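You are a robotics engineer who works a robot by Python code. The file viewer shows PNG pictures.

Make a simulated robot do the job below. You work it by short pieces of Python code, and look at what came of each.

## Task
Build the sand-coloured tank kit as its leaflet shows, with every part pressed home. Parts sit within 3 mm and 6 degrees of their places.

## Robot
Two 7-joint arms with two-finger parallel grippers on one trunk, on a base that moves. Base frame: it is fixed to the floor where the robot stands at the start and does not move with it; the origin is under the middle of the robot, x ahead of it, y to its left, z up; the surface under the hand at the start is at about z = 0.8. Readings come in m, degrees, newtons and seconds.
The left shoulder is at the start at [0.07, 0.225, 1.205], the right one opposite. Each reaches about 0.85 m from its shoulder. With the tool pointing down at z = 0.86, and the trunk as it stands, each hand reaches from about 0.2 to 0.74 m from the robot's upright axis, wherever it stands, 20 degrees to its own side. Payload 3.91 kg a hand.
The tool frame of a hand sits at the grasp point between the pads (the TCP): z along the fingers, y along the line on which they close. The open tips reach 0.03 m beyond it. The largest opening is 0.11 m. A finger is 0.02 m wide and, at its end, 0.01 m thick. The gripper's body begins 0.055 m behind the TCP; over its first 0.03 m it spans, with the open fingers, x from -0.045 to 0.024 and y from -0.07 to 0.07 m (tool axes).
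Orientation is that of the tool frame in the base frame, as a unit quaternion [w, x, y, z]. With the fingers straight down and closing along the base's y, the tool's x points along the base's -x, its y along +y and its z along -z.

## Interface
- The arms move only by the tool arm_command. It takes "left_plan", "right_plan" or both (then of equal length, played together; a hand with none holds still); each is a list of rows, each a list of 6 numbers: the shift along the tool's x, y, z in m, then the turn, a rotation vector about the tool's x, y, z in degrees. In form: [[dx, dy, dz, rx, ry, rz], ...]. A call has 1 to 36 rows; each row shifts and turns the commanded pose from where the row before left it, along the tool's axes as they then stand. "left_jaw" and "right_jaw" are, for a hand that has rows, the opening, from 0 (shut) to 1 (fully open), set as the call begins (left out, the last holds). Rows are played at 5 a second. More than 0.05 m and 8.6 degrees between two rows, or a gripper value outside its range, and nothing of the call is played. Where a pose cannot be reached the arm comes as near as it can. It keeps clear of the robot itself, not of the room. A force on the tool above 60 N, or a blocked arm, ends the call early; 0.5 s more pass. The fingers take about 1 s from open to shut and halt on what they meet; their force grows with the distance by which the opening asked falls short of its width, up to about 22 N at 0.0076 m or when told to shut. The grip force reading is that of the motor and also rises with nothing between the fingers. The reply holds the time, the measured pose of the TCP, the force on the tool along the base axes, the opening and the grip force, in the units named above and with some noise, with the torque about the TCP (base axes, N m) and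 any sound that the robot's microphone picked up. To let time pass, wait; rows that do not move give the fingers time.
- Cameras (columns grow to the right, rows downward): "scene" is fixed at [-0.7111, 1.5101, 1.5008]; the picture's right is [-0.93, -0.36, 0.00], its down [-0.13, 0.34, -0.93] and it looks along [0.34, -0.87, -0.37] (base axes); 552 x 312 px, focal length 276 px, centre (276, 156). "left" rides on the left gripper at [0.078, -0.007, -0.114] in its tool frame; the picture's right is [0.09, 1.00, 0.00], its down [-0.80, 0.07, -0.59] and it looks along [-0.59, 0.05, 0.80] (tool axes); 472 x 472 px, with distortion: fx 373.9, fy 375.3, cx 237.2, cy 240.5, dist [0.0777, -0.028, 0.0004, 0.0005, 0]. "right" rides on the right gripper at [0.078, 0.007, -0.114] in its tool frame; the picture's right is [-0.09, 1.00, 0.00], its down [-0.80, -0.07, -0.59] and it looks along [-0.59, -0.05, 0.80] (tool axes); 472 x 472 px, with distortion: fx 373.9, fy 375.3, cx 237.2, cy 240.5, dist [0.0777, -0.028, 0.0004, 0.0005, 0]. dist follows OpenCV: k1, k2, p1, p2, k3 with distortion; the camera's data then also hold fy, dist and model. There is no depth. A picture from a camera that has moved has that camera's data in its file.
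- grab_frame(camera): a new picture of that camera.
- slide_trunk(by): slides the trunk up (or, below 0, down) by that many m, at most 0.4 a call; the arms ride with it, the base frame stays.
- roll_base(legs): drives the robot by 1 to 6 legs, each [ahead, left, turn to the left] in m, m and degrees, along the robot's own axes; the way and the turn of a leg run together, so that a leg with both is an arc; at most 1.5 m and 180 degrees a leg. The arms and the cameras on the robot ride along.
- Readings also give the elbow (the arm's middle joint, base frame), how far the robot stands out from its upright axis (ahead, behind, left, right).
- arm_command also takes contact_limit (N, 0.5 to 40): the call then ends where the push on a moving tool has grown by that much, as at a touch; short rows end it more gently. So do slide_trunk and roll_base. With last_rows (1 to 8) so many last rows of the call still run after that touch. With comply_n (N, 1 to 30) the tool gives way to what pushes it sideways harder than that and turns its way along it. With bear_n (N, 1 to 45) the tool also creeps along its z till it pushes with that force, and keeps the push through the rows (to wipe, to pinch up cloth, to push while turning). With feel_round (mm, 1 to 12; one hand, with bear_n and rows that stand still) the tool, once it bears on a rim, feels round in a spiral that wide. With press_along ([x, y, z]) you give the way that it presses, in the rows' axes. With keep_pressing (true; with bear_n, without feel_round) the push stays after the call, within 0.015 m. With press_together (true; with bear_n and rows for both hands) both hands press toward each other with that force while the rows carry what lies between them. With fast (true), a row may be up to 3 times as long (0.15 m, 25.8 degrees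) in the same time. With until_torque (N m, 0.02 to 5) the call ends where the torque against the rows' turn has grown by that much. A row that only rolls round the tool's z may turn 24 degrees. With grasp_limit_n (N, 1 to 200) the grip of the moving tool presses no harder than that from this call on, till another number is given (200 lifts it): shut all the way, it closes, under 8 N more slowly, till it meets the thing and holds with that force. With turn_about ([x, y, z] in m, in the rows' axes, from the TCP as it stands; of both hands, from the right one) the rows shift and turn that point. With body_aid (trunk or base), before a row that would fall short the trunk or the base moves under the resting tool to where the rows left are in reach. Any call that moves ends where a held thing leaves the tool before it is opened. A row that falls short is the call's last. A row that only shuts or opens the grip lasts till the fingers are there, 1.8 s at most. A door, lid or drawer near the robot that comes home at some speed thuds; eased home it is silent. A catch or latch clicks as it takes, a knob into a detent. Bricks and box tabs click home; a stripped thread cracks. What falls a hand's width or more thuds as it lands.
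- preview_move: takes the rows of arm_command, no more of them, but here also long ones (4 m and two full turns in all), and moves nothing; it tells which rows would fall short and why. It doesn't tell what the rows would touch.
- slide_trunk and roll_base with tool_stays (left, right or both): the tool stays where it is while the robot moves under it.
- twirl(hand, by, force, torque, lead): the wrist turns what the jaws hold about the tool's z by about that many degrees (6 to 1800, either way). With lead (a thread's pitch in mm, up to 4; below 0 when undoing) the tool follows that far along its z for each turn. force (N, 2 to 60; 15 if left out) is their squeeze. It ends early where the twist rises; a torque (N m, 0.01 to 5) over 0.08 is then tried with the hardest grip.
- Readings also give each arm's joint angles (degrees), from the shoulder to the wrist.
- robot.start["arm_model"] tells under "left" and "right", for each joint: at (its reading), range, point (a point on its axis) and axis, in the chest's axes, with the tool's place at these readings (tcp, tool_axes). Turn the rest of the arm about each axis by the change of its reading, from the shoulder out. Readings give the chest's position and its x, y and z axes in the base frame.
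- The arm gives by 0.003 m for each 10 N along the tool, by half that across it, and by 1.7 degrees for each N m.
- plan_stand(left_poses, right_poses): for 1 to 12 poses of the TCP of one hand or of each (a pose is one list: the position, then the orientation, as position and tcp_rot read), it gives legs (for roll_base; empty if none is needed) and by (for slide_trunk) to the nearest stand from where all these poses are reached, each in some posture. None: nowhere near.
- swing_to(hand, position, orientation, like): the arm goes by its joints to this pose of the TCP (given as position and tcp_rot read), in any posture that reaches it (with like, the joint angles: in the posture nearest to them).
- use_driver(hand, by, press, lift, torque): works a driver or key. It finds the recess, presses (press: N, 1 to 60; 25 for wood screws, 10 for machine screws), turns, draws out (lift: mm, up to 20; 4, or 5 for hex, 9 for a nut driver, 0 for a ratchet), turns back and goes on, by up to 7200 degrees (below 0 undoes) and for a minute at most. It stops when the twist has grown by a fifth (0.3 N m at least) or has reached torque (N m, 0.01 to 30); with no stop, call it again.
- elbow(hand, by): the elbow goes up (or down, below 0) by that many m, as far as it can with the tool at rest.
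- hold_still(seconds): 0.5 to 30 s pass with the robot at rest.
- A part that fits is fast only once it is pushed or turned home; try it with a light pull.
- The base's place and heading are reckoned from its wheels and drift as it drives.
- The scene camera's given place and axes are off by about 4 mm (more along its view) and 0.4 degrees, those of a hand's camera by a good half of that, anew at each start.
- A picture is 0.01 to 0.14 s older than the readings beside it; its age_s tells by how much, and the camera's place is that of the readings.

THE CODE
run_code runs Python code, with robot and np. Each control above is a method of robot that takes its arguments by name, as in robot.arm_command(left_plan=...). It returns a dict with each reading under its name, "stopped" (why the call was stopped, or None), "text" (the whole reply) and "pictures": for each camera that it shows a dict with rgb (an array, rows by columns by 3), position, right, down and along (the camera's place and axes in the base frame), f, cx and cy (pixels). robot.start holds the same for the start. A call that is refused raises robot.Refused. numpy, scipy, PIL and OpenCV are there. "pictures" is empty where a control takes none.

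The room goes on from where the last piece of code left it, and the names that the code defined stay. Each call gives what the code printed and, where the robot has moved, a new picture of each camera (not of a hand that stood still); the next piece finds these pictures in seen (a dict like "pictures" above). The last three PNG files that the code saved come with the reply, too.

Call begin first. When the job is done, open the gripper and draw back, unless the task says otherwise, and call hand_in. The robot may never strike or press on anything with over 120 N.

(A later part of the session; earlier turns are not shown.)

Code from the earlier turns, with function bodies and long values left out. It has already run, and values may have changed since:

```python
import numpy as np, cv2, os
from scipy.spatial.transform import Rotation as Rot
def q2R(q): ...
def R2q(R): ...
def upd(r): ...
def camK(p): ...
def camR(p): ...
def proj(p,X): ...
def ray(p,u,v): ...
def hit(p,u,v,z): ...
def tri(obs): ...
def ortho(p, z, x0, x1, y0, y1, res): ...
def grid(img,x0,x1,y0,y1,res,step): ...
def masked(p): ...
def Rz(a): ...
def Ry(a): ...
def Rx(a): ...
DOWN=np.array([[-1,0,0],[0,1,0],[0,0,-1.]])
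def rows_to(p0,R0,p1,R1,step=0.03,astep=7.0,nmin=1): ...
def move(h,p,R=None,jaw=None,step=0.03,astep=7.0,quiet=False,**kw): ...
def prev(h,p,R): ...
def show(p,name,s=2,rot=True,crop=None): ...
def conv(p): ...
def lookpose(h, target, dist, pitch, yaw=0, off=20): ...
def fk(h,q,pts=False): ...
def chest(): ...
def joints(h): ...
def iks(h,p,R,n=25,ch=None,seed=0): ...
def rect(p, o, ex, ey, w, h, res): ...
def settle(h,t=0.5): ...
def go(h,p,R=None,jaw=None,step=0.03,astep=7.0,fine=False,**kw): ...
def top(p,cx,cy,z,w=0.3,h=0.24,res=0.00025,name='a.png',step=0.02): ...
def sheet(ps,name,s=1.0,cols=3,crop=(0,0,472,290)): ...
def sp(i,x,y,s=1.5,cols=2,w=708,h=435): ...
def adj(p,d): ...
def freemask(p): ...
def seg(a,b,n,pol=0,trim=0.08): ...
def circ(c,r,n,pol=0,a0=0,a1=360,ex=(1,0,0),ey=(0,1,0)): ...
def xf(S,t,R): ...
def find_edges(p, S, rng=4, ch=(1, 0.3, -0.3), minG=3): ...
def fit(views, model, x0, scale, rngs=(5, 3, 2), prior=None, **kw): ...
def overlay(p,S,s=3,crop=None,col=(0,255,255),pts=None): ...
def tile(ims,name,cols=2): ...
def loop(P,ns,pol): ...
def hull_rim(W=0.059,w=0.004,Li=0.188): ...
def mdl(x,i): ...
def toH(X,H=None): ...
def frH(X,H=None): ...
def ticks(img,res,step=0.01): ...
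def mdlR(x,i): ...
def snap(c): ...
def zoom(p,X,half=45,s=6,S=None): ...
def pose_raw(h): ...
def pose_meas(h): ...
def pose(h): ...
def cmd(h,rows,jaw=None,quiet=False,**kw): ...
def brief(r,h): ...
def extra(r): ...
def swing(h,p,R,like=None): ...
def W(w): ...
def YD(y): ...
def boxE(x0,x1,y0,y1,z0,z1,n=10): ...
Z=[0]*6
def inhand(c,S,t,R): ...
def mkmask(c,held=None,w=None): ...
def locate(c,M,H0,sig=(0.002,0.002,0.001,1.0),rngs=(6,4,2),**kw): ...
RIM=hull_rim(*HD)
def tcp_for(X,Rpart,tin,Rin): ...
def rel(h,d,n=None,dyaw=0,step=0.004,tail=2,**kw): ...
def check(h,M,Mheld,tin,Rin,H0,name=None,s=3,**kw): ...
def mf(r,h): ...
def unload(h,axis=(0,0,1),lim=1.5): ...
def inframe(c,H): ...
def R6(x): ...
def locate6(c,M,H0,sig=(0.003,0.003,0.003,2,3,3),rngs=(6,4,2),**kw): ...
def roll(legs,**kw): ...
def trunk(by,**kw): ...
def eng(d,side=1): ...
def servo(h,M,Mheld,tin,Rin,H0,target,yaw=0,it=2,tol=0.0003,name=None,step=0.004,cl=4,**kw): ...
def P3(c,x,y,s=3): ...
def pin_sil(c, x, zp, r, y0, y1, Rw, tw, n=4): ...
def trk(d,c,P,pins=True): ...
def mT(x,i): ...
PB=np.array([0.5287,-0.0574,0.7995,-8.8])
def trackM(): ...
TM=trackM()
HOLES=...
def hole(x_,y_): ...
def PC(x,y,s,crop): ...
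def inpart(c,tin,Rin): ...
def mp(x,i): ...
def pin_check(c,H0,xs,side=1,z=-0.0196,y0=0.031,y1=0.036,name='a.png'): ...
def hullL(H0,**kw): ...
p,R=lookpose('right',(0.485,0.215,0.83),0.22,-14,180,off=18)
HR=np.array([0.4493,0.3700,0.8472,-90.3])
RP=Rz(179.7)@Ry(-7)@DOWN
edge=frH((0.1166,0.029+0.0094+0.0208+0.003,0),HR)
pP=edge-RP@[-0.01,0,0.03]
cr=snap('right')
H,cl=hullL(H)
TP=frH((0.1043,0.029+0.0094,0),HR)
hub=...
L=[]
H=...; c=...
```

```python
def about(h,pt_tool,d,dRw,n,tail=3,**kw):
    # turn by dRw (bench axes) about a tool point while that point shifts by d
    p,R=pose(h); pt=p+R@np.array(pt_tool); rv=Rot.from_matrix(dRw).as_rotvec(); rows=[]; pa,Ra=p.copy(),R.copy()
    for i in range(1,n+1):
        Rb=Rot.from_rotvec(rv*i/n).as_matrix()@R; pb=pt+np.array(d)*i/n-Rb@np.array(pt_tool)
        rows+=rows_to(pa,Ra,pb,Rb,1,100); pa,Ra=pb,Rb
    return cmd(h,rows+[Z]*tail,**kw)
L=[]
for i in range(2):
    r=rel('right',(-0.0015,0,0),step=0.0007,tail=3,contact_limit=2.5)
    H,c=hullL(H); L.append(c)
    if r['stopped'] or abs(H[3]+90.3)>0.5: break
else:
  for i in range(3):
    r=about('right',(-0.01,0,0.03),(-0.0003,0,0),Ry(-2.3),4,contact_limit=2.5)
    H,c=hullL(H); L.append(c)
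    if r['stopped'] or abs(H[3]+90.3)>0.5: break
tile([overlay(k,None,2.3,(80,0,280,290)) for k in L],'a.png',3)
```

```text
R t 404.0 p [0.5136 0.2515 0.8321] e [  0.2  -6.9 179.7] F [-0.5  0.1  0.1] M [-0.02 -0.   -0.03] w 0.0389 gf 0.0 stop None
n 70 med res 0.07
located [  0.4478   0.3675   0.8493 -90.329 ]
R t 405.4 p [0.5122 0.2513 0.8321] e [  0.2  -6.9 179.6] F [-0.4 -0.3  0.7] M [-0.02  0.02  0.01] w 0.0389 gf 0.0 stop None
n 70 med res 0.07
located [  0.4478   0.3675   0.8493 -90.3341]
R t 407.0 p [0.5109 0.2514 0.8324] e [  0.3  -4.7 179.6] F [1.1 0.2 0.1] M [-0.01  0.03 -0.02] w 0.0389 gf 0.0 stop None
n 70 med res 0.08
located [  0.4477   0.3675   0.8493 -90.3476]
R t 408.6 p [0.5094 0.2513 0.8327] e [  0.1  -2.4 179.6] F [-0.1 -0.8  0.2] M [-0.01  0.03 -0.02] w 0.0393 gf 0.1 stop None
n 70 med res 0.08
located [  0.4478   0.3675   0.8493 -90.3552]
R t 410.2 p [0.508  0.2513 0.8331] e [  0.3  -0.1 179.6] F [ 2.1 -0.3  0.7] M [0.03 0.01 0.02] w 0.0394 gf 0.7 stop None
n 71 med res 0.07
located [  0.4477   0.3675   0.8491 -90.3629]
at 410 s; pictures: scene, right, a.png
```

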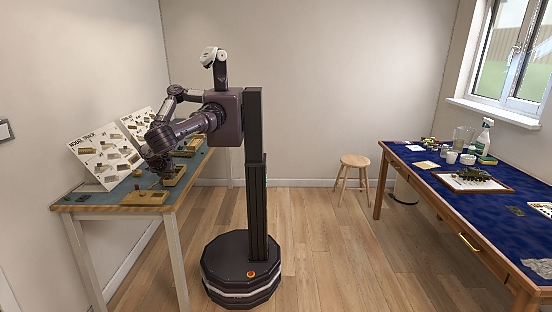

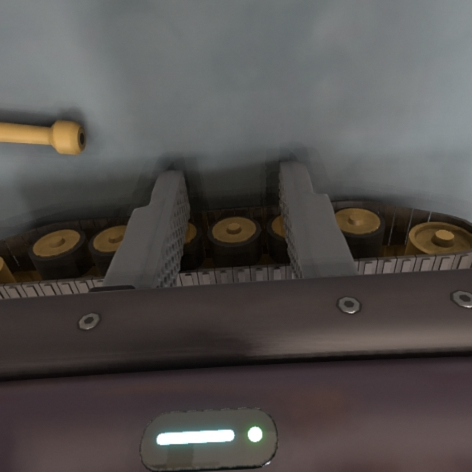

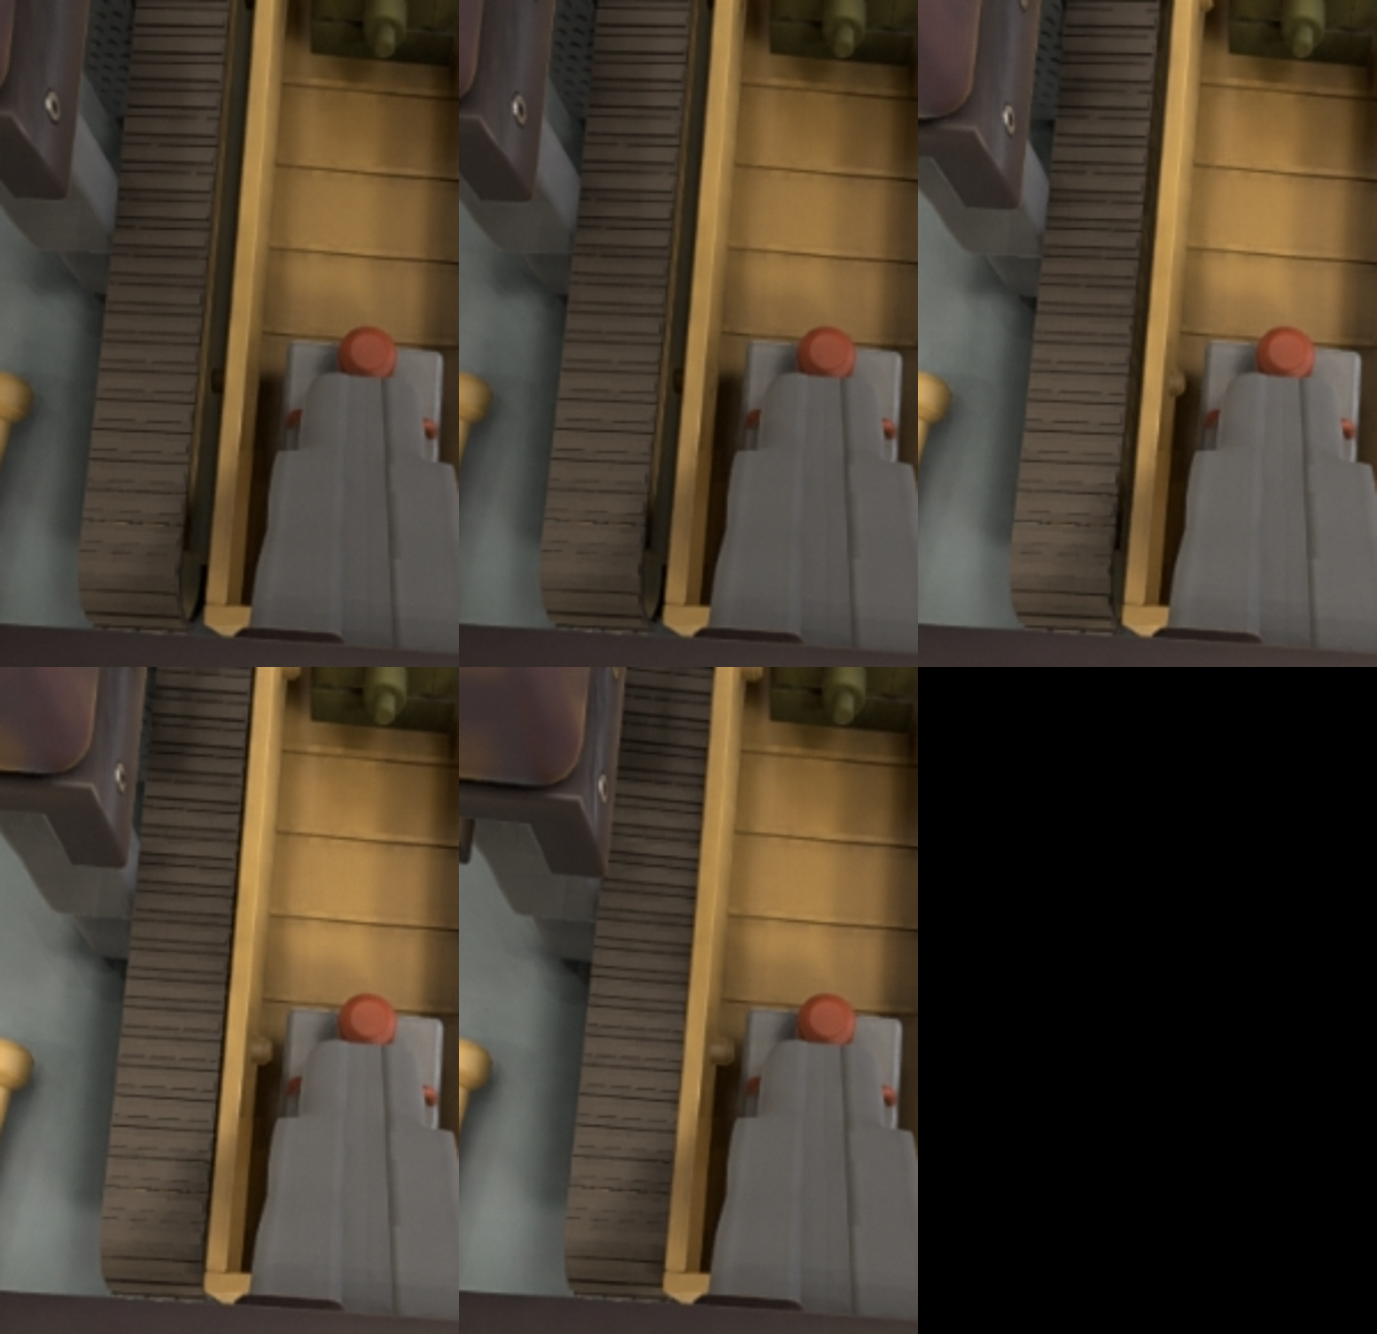

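```python
L=[snap('left')]
rel('right',(0.007,0,0),step=0.001)
H,c=hullL(H); L.append(c)
rel('right',(0,0,0.075),step=0.01)
go('right',(0.50,0.20,0.915),YD(179.7))
go('right',(0.49,0.19,0.915),YD(89.7),jaw=W(0.042))
RQ=Rz(89.7)@Ry(-12)@DOWN
tipc=frH((0.108,0.0375,-0.022),HR); pQ=tipc-RQ@[0,0,0.03]
go('right',pQ+[0,0,0.045],RQ,contact_limit=5)
cr=snap('right'); mkmask(cr); print(locate(cr,RIM,HR))
tile([overlay(k,None,2.3,(80,0,280,290)) for k in L]+[overlay(cr,xf(RIM,HR[:3],Rz(HR[3])),2.3,(130,0,330,290))],'a.png',3)
```

```text
R t 412.3 p [0.5153 0.2515 0.8329] e [  0.2  -0.2 179.6] F [0.6 0.7 0.7] M [-0.01 -0.01  0.02] w 0.0389 gf 0.2 stop None
n 70 med res 0.08
located [  0.4478   0.3675   0.8493 -90.3728]
R t 414.4 p [0.5151 0.2512 0.908 ] e [  0.2  -0.2 179.6] F [-0.6  1.1  0.4] M [-0.   -0.04  0.02] w 0.0389 gf 0.0 stop None
R t 415.4 p [0.5    0.1998 0.9148] e [  0.1  -0.1 179.7] F [0.2 0.2 0.5] M [-0.04  0.01  0.01] w 0.0389 gf 0.0 stop None
R t 418.6 p [0.4904 0.1909 0.9147] e [-0.1 -0.  89.9] F [-0.5 -0.2  0.1] M [0.01 0.02 0.03] w 0.0419 gf 0.0 stop None
R t 421.8 p [0.4881 0.2551 0.9005] e [ -0.1 -12.1  89.4] F [ 0.3 -0.2 -0.1] M [0.01 0.02 0.01] w 0.0419 gf 0.1 stop None
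n 84 med res 0.13
located [  0.4492   0.37     0.8477 -90.4598]
[  0.44919692   0.37000128   0.84768351 -90.4598117 ]
at 422 s; pictures: scene, right, a.png
```

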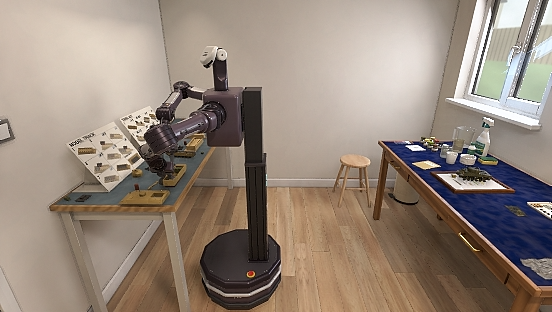

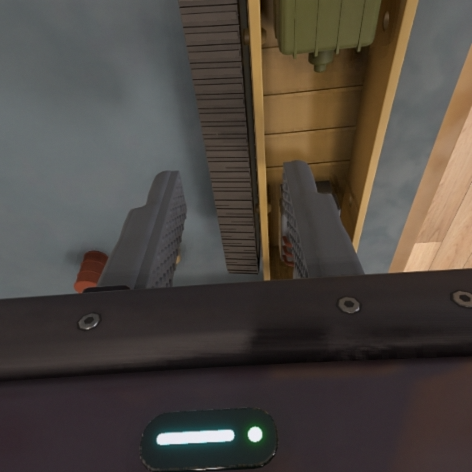

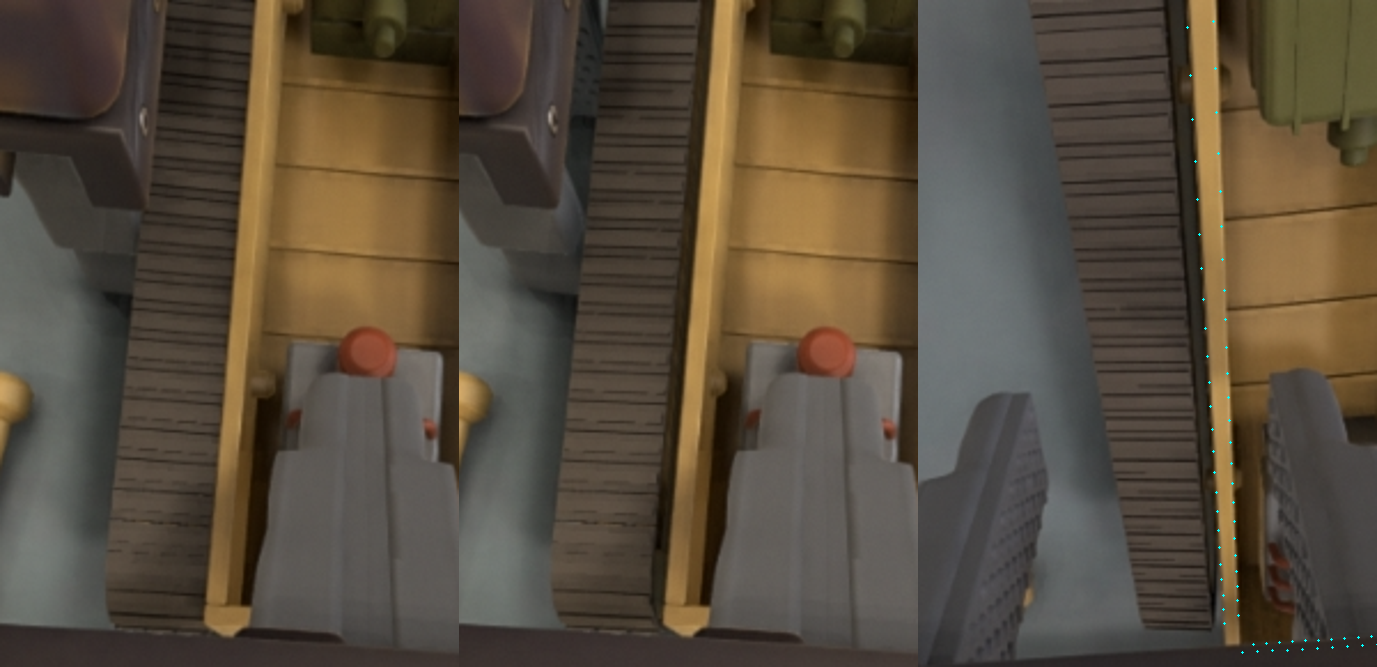

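```python
r=go('right',pQ+[-0.0003,0,0],RQ,step=0.004,contact_limit=4)
L=[snap('left')]
r=cmd('right',[Z]*2,jaw=W(0.032))
r=cmd('right',[Z]*10,jaw=0); print('left',mf(r,'left'))
H,c=hullL(H); L.append(c); cr1=snap('right')
r=cmd('right',[Z]*6,jaw=W(0.038))
H,c=hullL(H); L.append(c); cr2=snap('right')
tile([overlay(k,None,2.3,(80,0,280,290)) for k in L]+[overlay(k,None,2.3,(130,0,330,290)) for k in (cr1,cr2)],'a.png',3)
```

```text
R t 424.8 p [0.4831 0.2552 0.8543] e [ -0.  -12.1  90. ] F [-0.2  0.3 -0.6] M [-0.01  0.01  0.  ] w 0.0419 gf 0.1 stop None
R t 425.8 p [0.4832 0.2553 0.8541] e [  0.  -12.1  90. ] F [ 1.2  1.1 -0.1] M [-0.01 -0.01 -0.02] w 0.032 gf 0.1 stop None
R t 432.8 p [0.4832 0.2552 0.854 ] e [ -0.2 -12.1  90. ] F [ 1.2 -0.1  0.5] M [ 0.1  -0.2  -0.11] w 0.0254 gf 21.8 stop None
   > heard: snap
left [-0.48  0.28 19.96]
n 65 med res 0.07
located [  0.4471   0.3675   0.8494 -90.5511]
R t 435.9 p [0.4833 0.2548 0.8538] e [  0.  -12.1  89.9] F [-0.4  0.1  0.5] M [-0.03 -0.01  0.04] w 0.0382 gf 0.1 stop None
n 67 med res 0.05
located [  0.447    0.3675   0.8495 -90.5404]
at 436 s; pictures: scene, right, a.png
```

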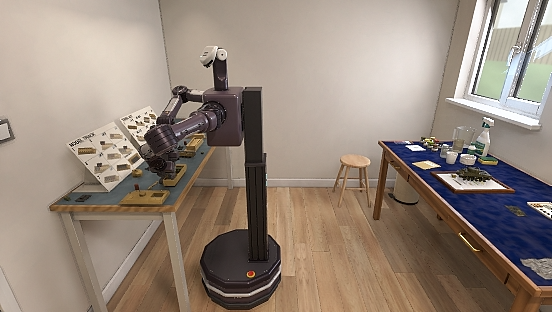

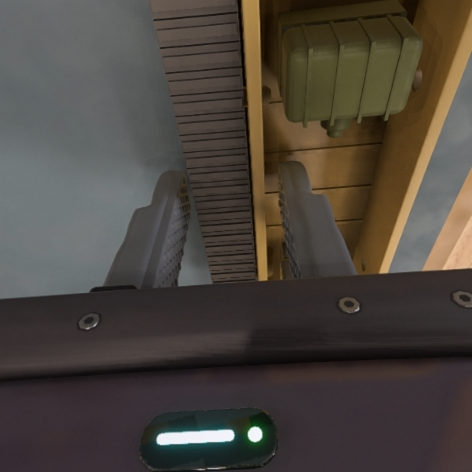

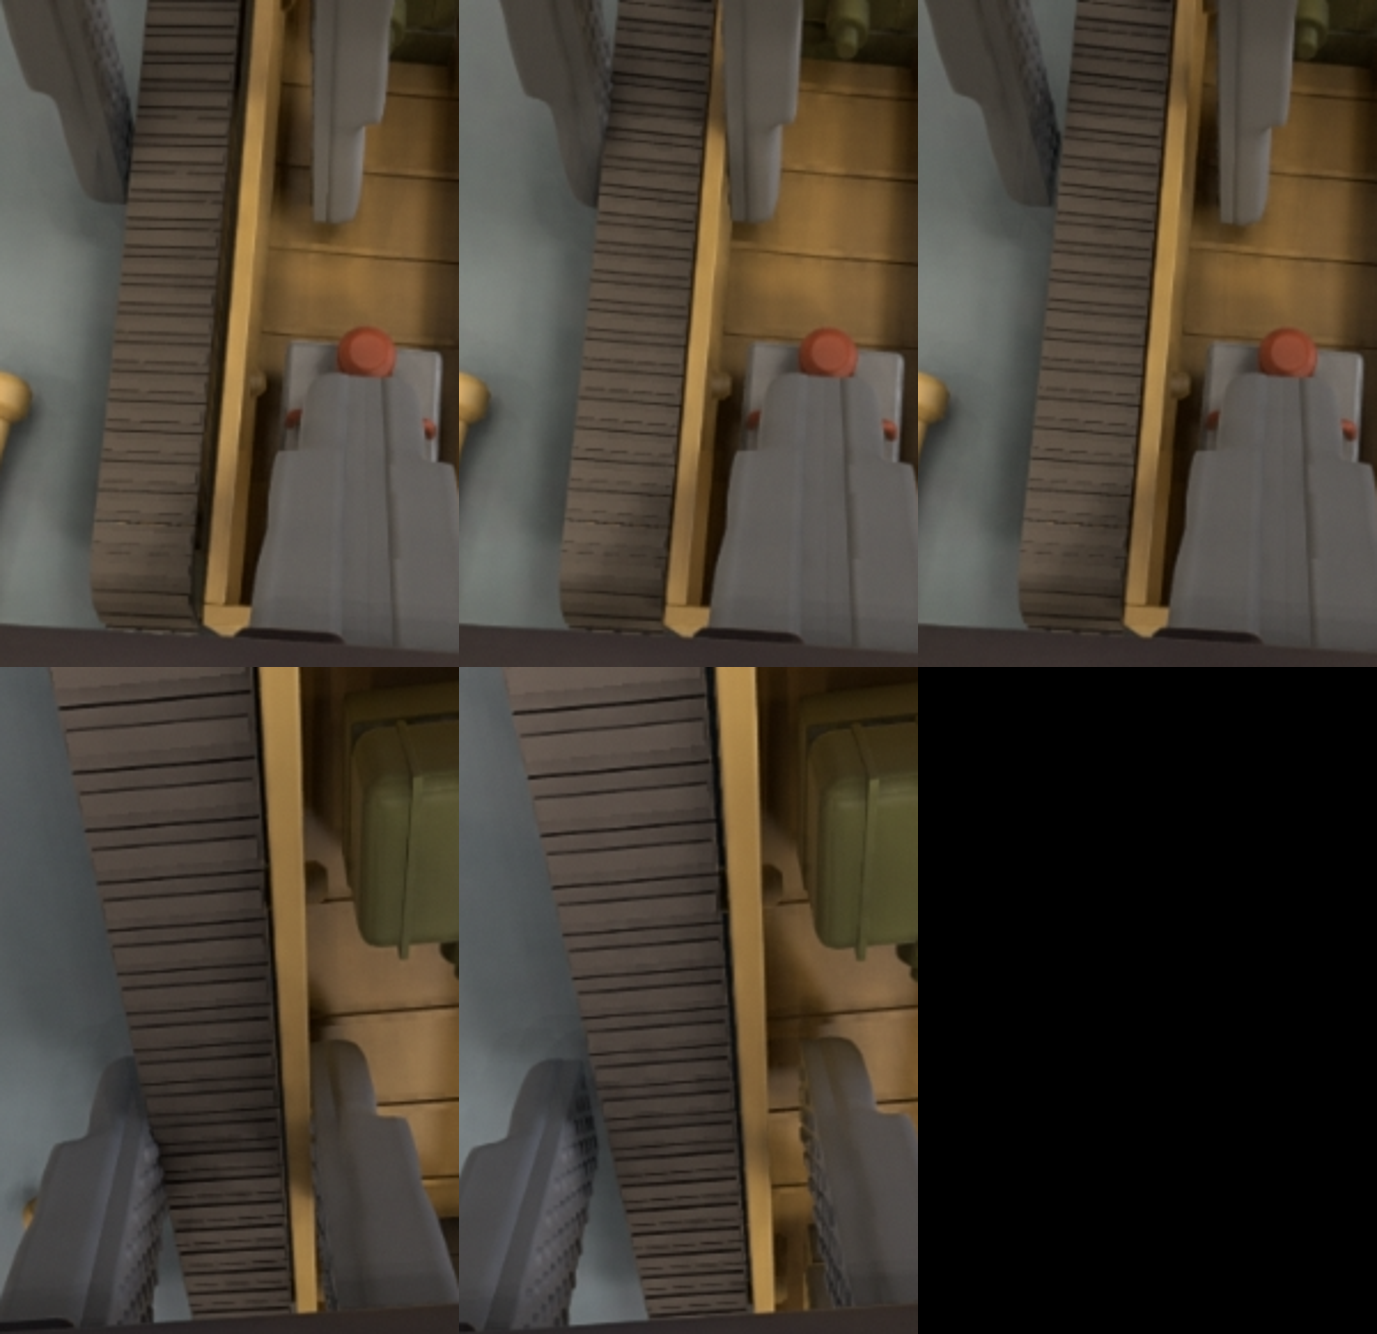

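```python
rel('right',(0,-0.012,0.06),step=0.008)
go('right',(0.50,0.10,0.95),YD(130),jaw=W(0.04))
g=frH((0,-0.0104,0),PB)
go('right',(g[0],g[1],0.90),YD(180+PB[3]))
c=snap('right'); print(joints('right'))
mkmask(c)
def trackE(c,P,zp=0.029):
    Rw=Rz(P[3]); tw=np.array(P[:3])
    S=[seg((-0.092,0,0.0425),(0.092,0,0.0425),36),seg((-0.092,-0.0208,0.0425),(0.092,-0.0208,0.0425),36)]
    for sx in (-1,1): S.append(pin_sil(c,sx*0.0481,zp,0.0029,0.002,0.007,Rw,tw,6))
    return xf(np.vstack(S),tw,Rw)
xb=fit(1,lambda x,i:(c,trackE(c,x)),PB,[0.001]*3+[0.3],(4,3,2),prior=lambda x:(x-PB)/[0.002,0.002,0.0005,1]*0.3,ch=(1,0,-1),minG=1.5); print(xb)
overlay(c,trackE(c,xb),3).save('a.png')
```

```text
R t 438.0 p [0.4835 0.2432 0.9134] e [  0.1 -12.1  89.8] F [0.3 0.4 0.1] M [-0.03  0.02  0.  ] w 0.0382 gf 0.2 stop None
R t 440.1 p [0.4992 0.0996 0.9499] e [  0.1  -0.1 130.1] F [-0.8 -0.3  0. ] M [ 0.01 -0.03 -0.03] w 0.0405 gf 0.0 stop None
R t 442.5 p [ 0.5272 -0.0683  0.9014] e [  0.2   0.1 171.1] F [-0.4 -0.9  0.5] M [-0.   -0.01 -0.01] w 0.0405 gf 0.0 stop None
[ 118.4   61.8 -131.7  114.2  -70.1    5.   -32.2]
n 92 med res 0.19
[ 0.52718659 -0.05854533  0.79888648 -8.87239202]
at 442 s; pictures: scene, right, a.png
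```

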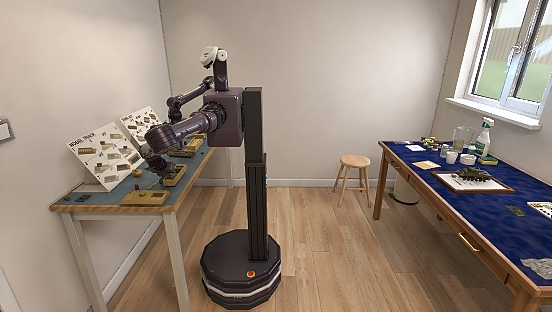

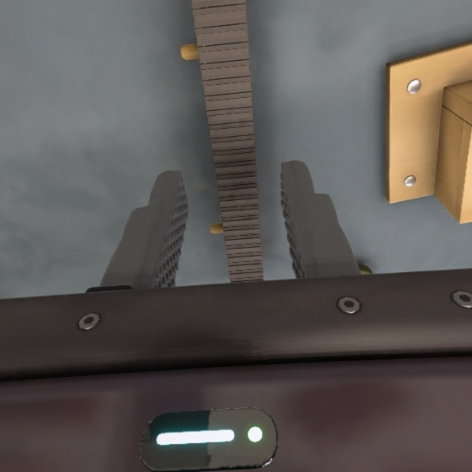

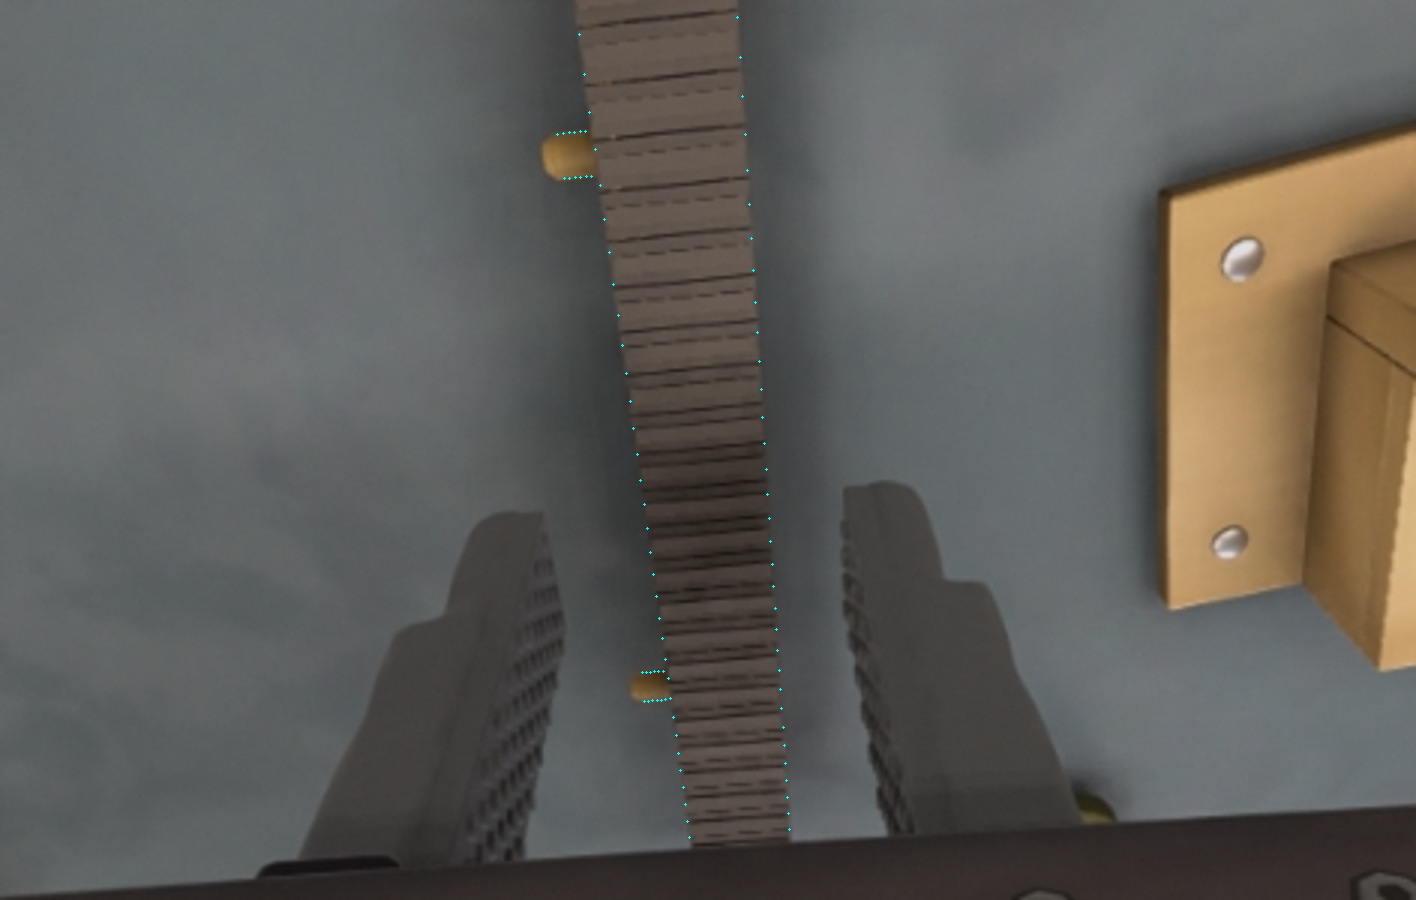

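```python
g=frH((0,-0.0104,0),xb)
go('right',(g[0],g[1],0.8395),YD(180+xb[3]),step=0.008,contact_limit=4)
r=cmd('right',[Z]*2,jaw=W(0.027))
r=cmd('right',[Z]*5,jaw=0)
GP=pose('right')
go('right',(g[0],g[1],0.92),step=0.015)
Rin=np.array([[1,0,0],[0,-1,0],[0,0,-1.]]); tin=np.array([0.0003,-0.0104,GP[0][2]-0.7993])
HR=np.array([0.4486,0.3700,0.8472,-90.5])
p,R=tcp_for(frH((0.1043,-0.029-0.018,-0.038),HR),Rz(HR[3]),tin,Rin); print(p)
go('right',(0.42,0.0,0.92),R)
go('right',(p[0]-0.003,0.13,0.90),R)
go('right',(p[0]-0.003,p[1],0.865),R,step=0.012,contact_limit=4)
go('right',p,R,step=0.005,contact_limit=3)
HN=np.vstack([circ((x_,y_,-0.0165),0.0034,16,ex=(1,0,0),ey=(0,0,1)) for x_ in (0.0562,0.1524) for y_ in (-0.029,0.025)])
X,e,H2,c=check('right',RIM,TM,tin,Rin,HR,sig=(0.002,0.001,0.001,1))
overlay(c,np.vstack([xf(np.vstack([RIM,HN]),H2[:3],Rz(H2[3])),inhand(c,TM,tin,Rin)]),5,(0,0,280,220)).save('a.png')
```

```text
R t 445.5 p [ 0.5254 -0.0683  0.8403] e [ -0.1   0.  171.1] F [0.1 0.4 0.1] M [-0.02  0.02  0.01] w 0.0405 gf 0.0 stop None
R t 446.5 p [ 0.5253 -0.0678  0.8405] e [ -0.2   0.  171.1] F [ 0.2 -0.2  0.3] M [-0.06 -0.01  0.01] w 0.0275 gf 0.0 stop None
R t 448.1 p [ 0.5253 -0.068   0.8405] e [ -0.2  -0.  171. ] F [-0.3  0.1 -0.3] M [-0.02 -0.    0.  ] w 0.0202 gf 21.9 stop None
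R t 449.8 p [ 0.5258 -0.0691  0.9193] e [ -0.2  -0.  171. ] F [ 0.4 -0.3 -1.2] M [ 0.03 -0.01  0.  ] w 0.0202 gf 22.0 stop None
[0.39029463 0.26650486 0.85044167]
R t 452.7 p [ 0.4207 -0.0003  0.9195] e [-0.3  0.2 89.7] F [ 0.4  0.1 -0.5] M [-0.02 -0.   -0.02] w 0.0202 gf 22.4 stop None
R t 455.1 p [0.3881 0.1293 0.8993] e [ 0.1 -0.  89.7] F [-0.9 -0.3 -0.5] M [-0.05 -0.01 -0.02] w 0.0202 gf 21.6 stop None
R t 461.4 p [0.3874 0.2672 0.8648] e [-0.3 -0.2 89.4] F [-0.2 -0.3 -0.3] M [-0.01 -0.02 -0.01] w 0.0202 gf 21.9 stop None
R t 462.6 p [0.3905 0.2665 0.8505] e [ 0.1 -0.1 89.4] F [ 0.6 -0.  -0.4] M [-0.02 -0.02  0.03] w 0.0202 gf 21.7 stop None
n 34 med res 0.07
located [  0.4483   0.37     0.8468 -90.6144]
part in frame [103.22 -45.8  -38.22] [-0.27  0.15 -0.15]
at 463 s; pictures: scene, right, a.png
```

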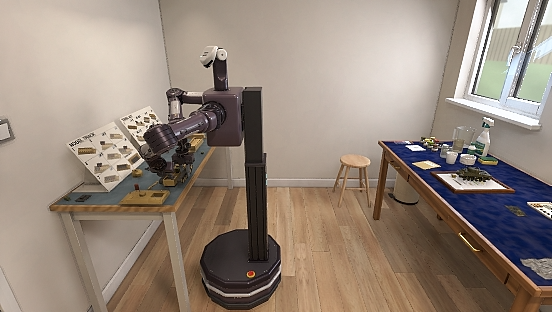

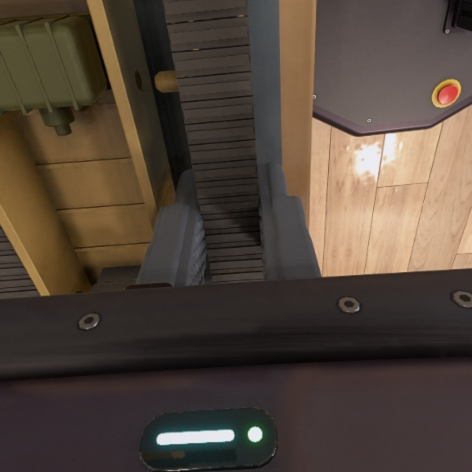

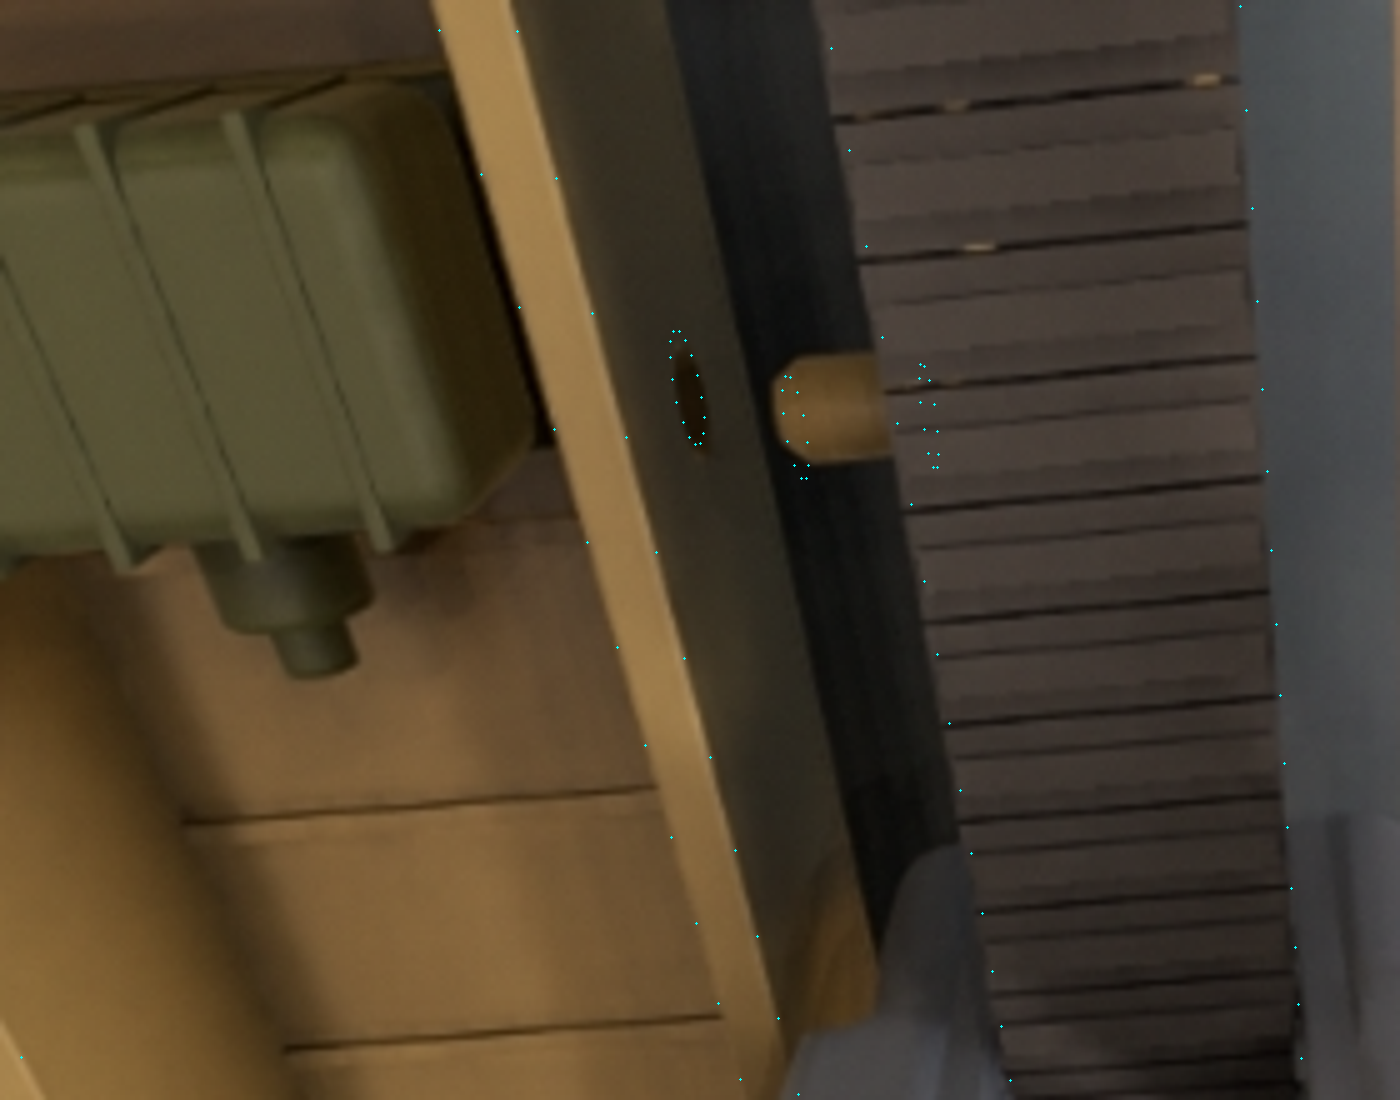

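```python
rel('right',(-0.001,0,-0.006),dyaw=0.1,contact_limit=3)
r=rel('right',(0,0,-0.008),step=0.001,contact_limit=2.5)
c=snap('right'); q=inpart(c,tin,Rin)
def pinhole(c,zh=0.032):
    q=inpart(c,tin,Rin)
    im=rect(q,np.array([0.062,0.028,0.0305]),np.array([0,-1.,0]),np.array([-1.,0,0]),0.032,0.028,0.00004)
    im=np.clip((im/255.)**0.6*330,0,255).astype(np.uint8)
    ticks(im,0.00004,0.002).save('a.png')
pinhole(c)
```

```text
R t 463.6 p [0.3897 0.2663 0.8445] e [ 0.2 -0.2 89.4] F [ 0.2 -0.3  0.2] M [-0.01  0.03 -0.01] w 0.0202 gf 22.5 stop None
R t 465.6 p [0.3896 0.2661 0.8401] e [ 0.3 -0.3 89.3] F [ 0.1 -0.1 -0.5] M [-0.04 -0.03 -0.01] w 0.0202 gf 21.8 stop stopped in row 8 (right hand): the force on the tool changed by as much as was asked; the commanded pose now lies on the row's line, as far along as the tool got
   > stopped in row 8 (right hand): the force on the tool changed by as much as was asked; the commanded pose now lies on the row's line, as far along as the tool got
at 466 s; pictures: scene, right, a.png
```

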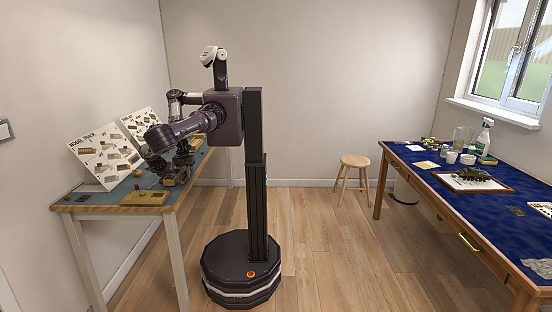

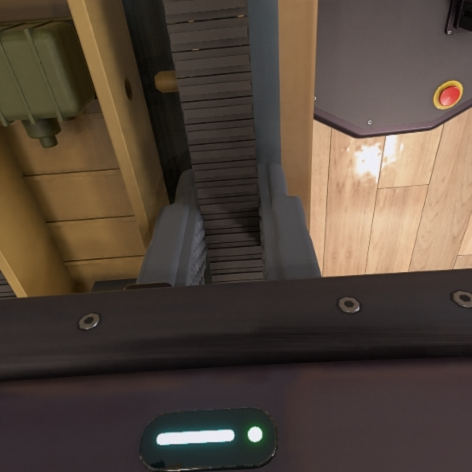

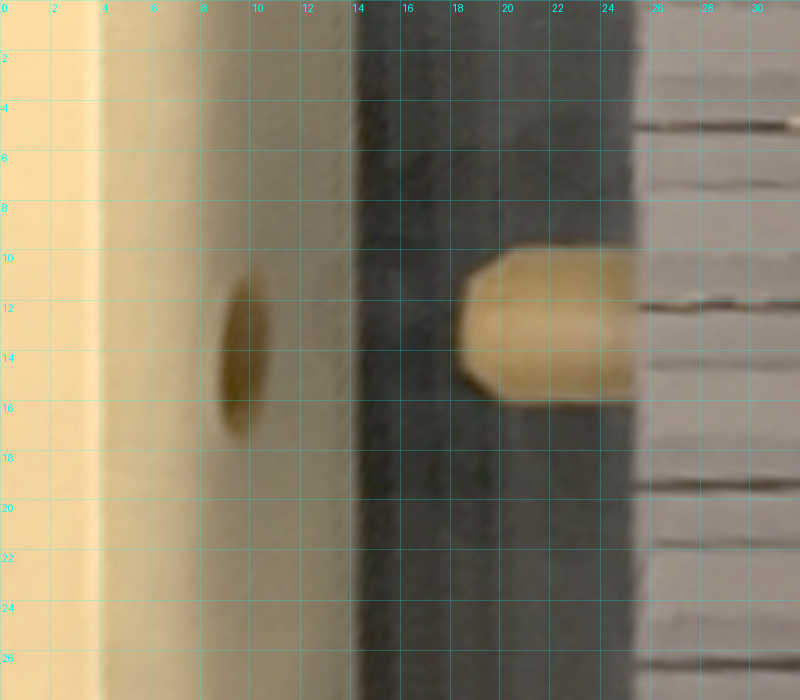

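```python
rel('right',(0,0.0004,0))
r=cmd('right',[Z]*3,jaw=W(0.0245))
rel('right',(0,-0.002,0.03),step=0.006)
rel('right',(0,-0.02,0.04),step=0.008)
go('right',(0.39,0.20,0.92),YD(89.5),jaw=W(0.039))
p,R=lookpose('right',(0.41,0.215,0.83),0.22,-20,180,off=18); print(p)
go('right',p,R,jaw=W(0.064))
c=snap('right')
x_,HR=pin_check(c,HR,[0.0565,0.152],side=-1,y0=0.040,y1=0.045)
```

```text
R t 466.3 p [0.3894 0.2668 0.8402] e [ 0.2 -0.2 89.4] F [-0.2  0.1  0.1] M [-0.02  0.02  0.01] w 0.0202 gf 21.7 stop None
R t 467.7 p [0.3897 0.2669 0.8403] e [ 0.2  0.1 89.4] F [-0.8  0.5  0.1] M [-0.02 -0.   -0.01] w 0.0243 gf 0.0 stop None
R t 469.6 p [0.3899 0.265  0.8702] e [ 0.2  0.2 89.3] F [ 0.5 -0.5  0.6] M [ 0.03  0.01 -0.01] w 0.0243 gf 0.1 stop None
R t 471.3 p [0.3878 0.2446 0.9086] e [ 0.2  0.3 89.2] F [0.6 0.1 0.1] M [-0.02  0.01  0.  ] w 0.0243 gf 0.1 stop None
R t 472.3 p [0.3903 0.1994 0.9207] e [-0.2 -0.1 89.7] F [ 0.1  0.1 -0.3] M [-0.03  0.01  0.  ] w 0.0395 gf 0.0 stop None
[0.36801638 0.222      0.91606345]
R t 475.2 p [0.3741 0.2171 0.9172] e [ -3.1  15.8 159.9] F [-0.5 -0.9 -0.2] M [0.   0.01 0.02] w 0.0643 gf 0.1 stop None
   > right hand out of reach, approached as far as the arm can: row 12 (row 12: the arm would meet the robot's body; short by 0.003 m and 7.0 degrees)
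n 74 med res 0.05
located [  0.448    0.3715   0.8464 -88.9313]
n 18 med res 0.17
pin x [ 55.27 151.57]
at 475 s; pictures: scene, right, a.png
```

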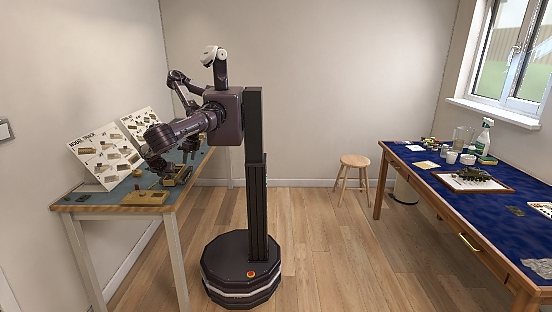

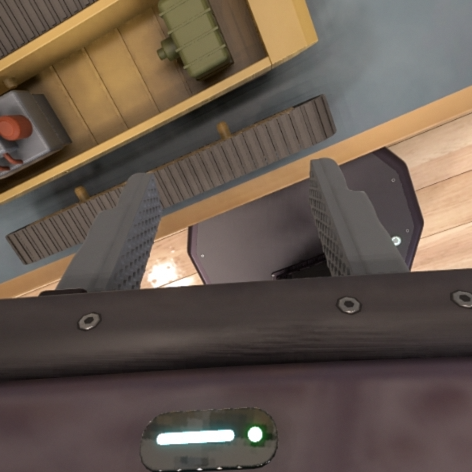

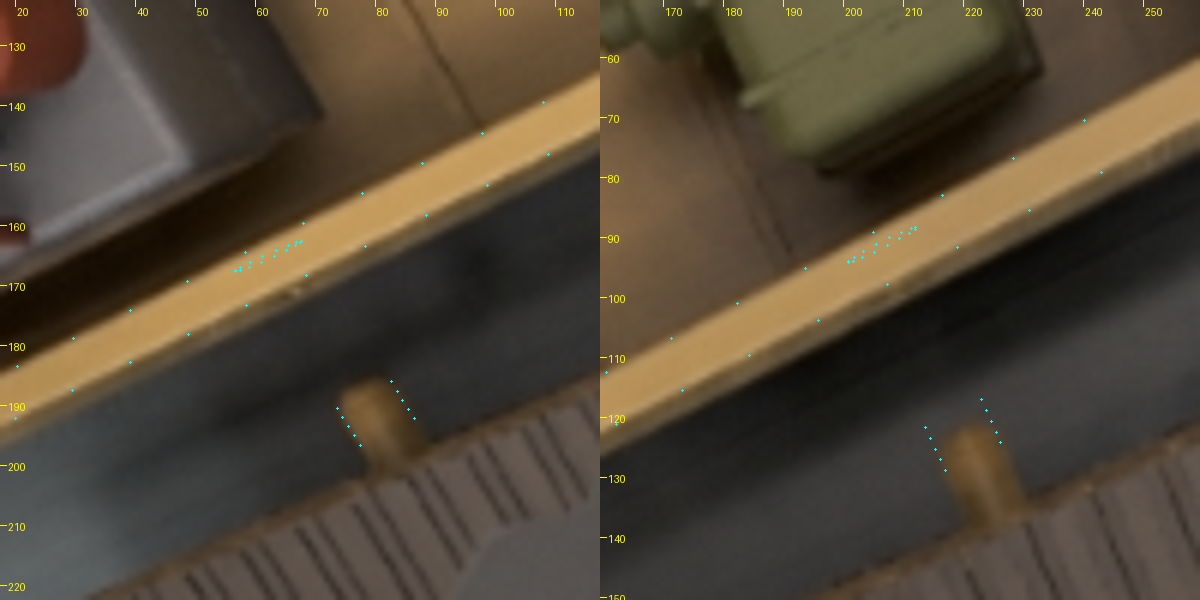

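```python
go('right',(0.45,0.15,0.94),YD(170))
H,c=hullL(H+[0,0,0,1.5])
unload('left')
rel('left',(0,0.005,0.03),step=0.005)
roll([[-0.08,0,0]],tool_stays='both')
RL=Rz(-270)@Ry(45)@DOWN
go('left',pose('left')[0],RL)
c=snap('left'); mkmask(c); H=locate(c,RIM,H,sig=(0.005,0.005,0.001,1),rngs=(10,6,3,2)); print('tip',toH(c['tp']+c['tR']@[0,0,0.03],H),joints('left'))
overlay(c,xf(np.vstack([RIM,HOLES]),H[:3],Rz(H[3])),3).save('a.png')
```

```text
R t 476.5 p [0.4501 0.1497 0.942 ] e [  0.1   0.1 170.2] F [0.1 0.3 0.7] M [-0.01  0.    0.  ] w 0.0643 gf 0.1 stop None
n 70 med res 0.05
located [  0.4469   0.3675   0.8499 -88.858 ]
L t 481.0 p [0.4474 0.354  0.8874] e [-0.1 45.  89.7] F [-0.4  0.4 -0.6] M [-0.01  0.01  0.02] w 0.0 gf 17.5 stop None
L t 483.1 p [0.4474 0.3585 0.9169] e [-0.1 45.  89.7] F [ 0.  -0.8  0.4] M [-0.01  0.03  0.  ] w 0.0 gf 17.7 stop None
base [0.027 0.233 0.   ] 0.10000000000000142 None
L t 486.4 p [0.4496 0.3584 0.9162] e [-0.  45.  90.1] F [-0.4 -0.5  0.3] M [-0.   -0.01 -0.02] w 0.0 gf 17.3 stop None
n 74 med res 0.07
located [  0.4466   0.3675   0.85   -88.7531]
tip [0.03070371 0.00245821 0.0457607 ] [  98.1   64.3 -118.9  116.   -33.3   22.3 -125.1]
at 486 s; pictures: scene, right, left, a.png
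```

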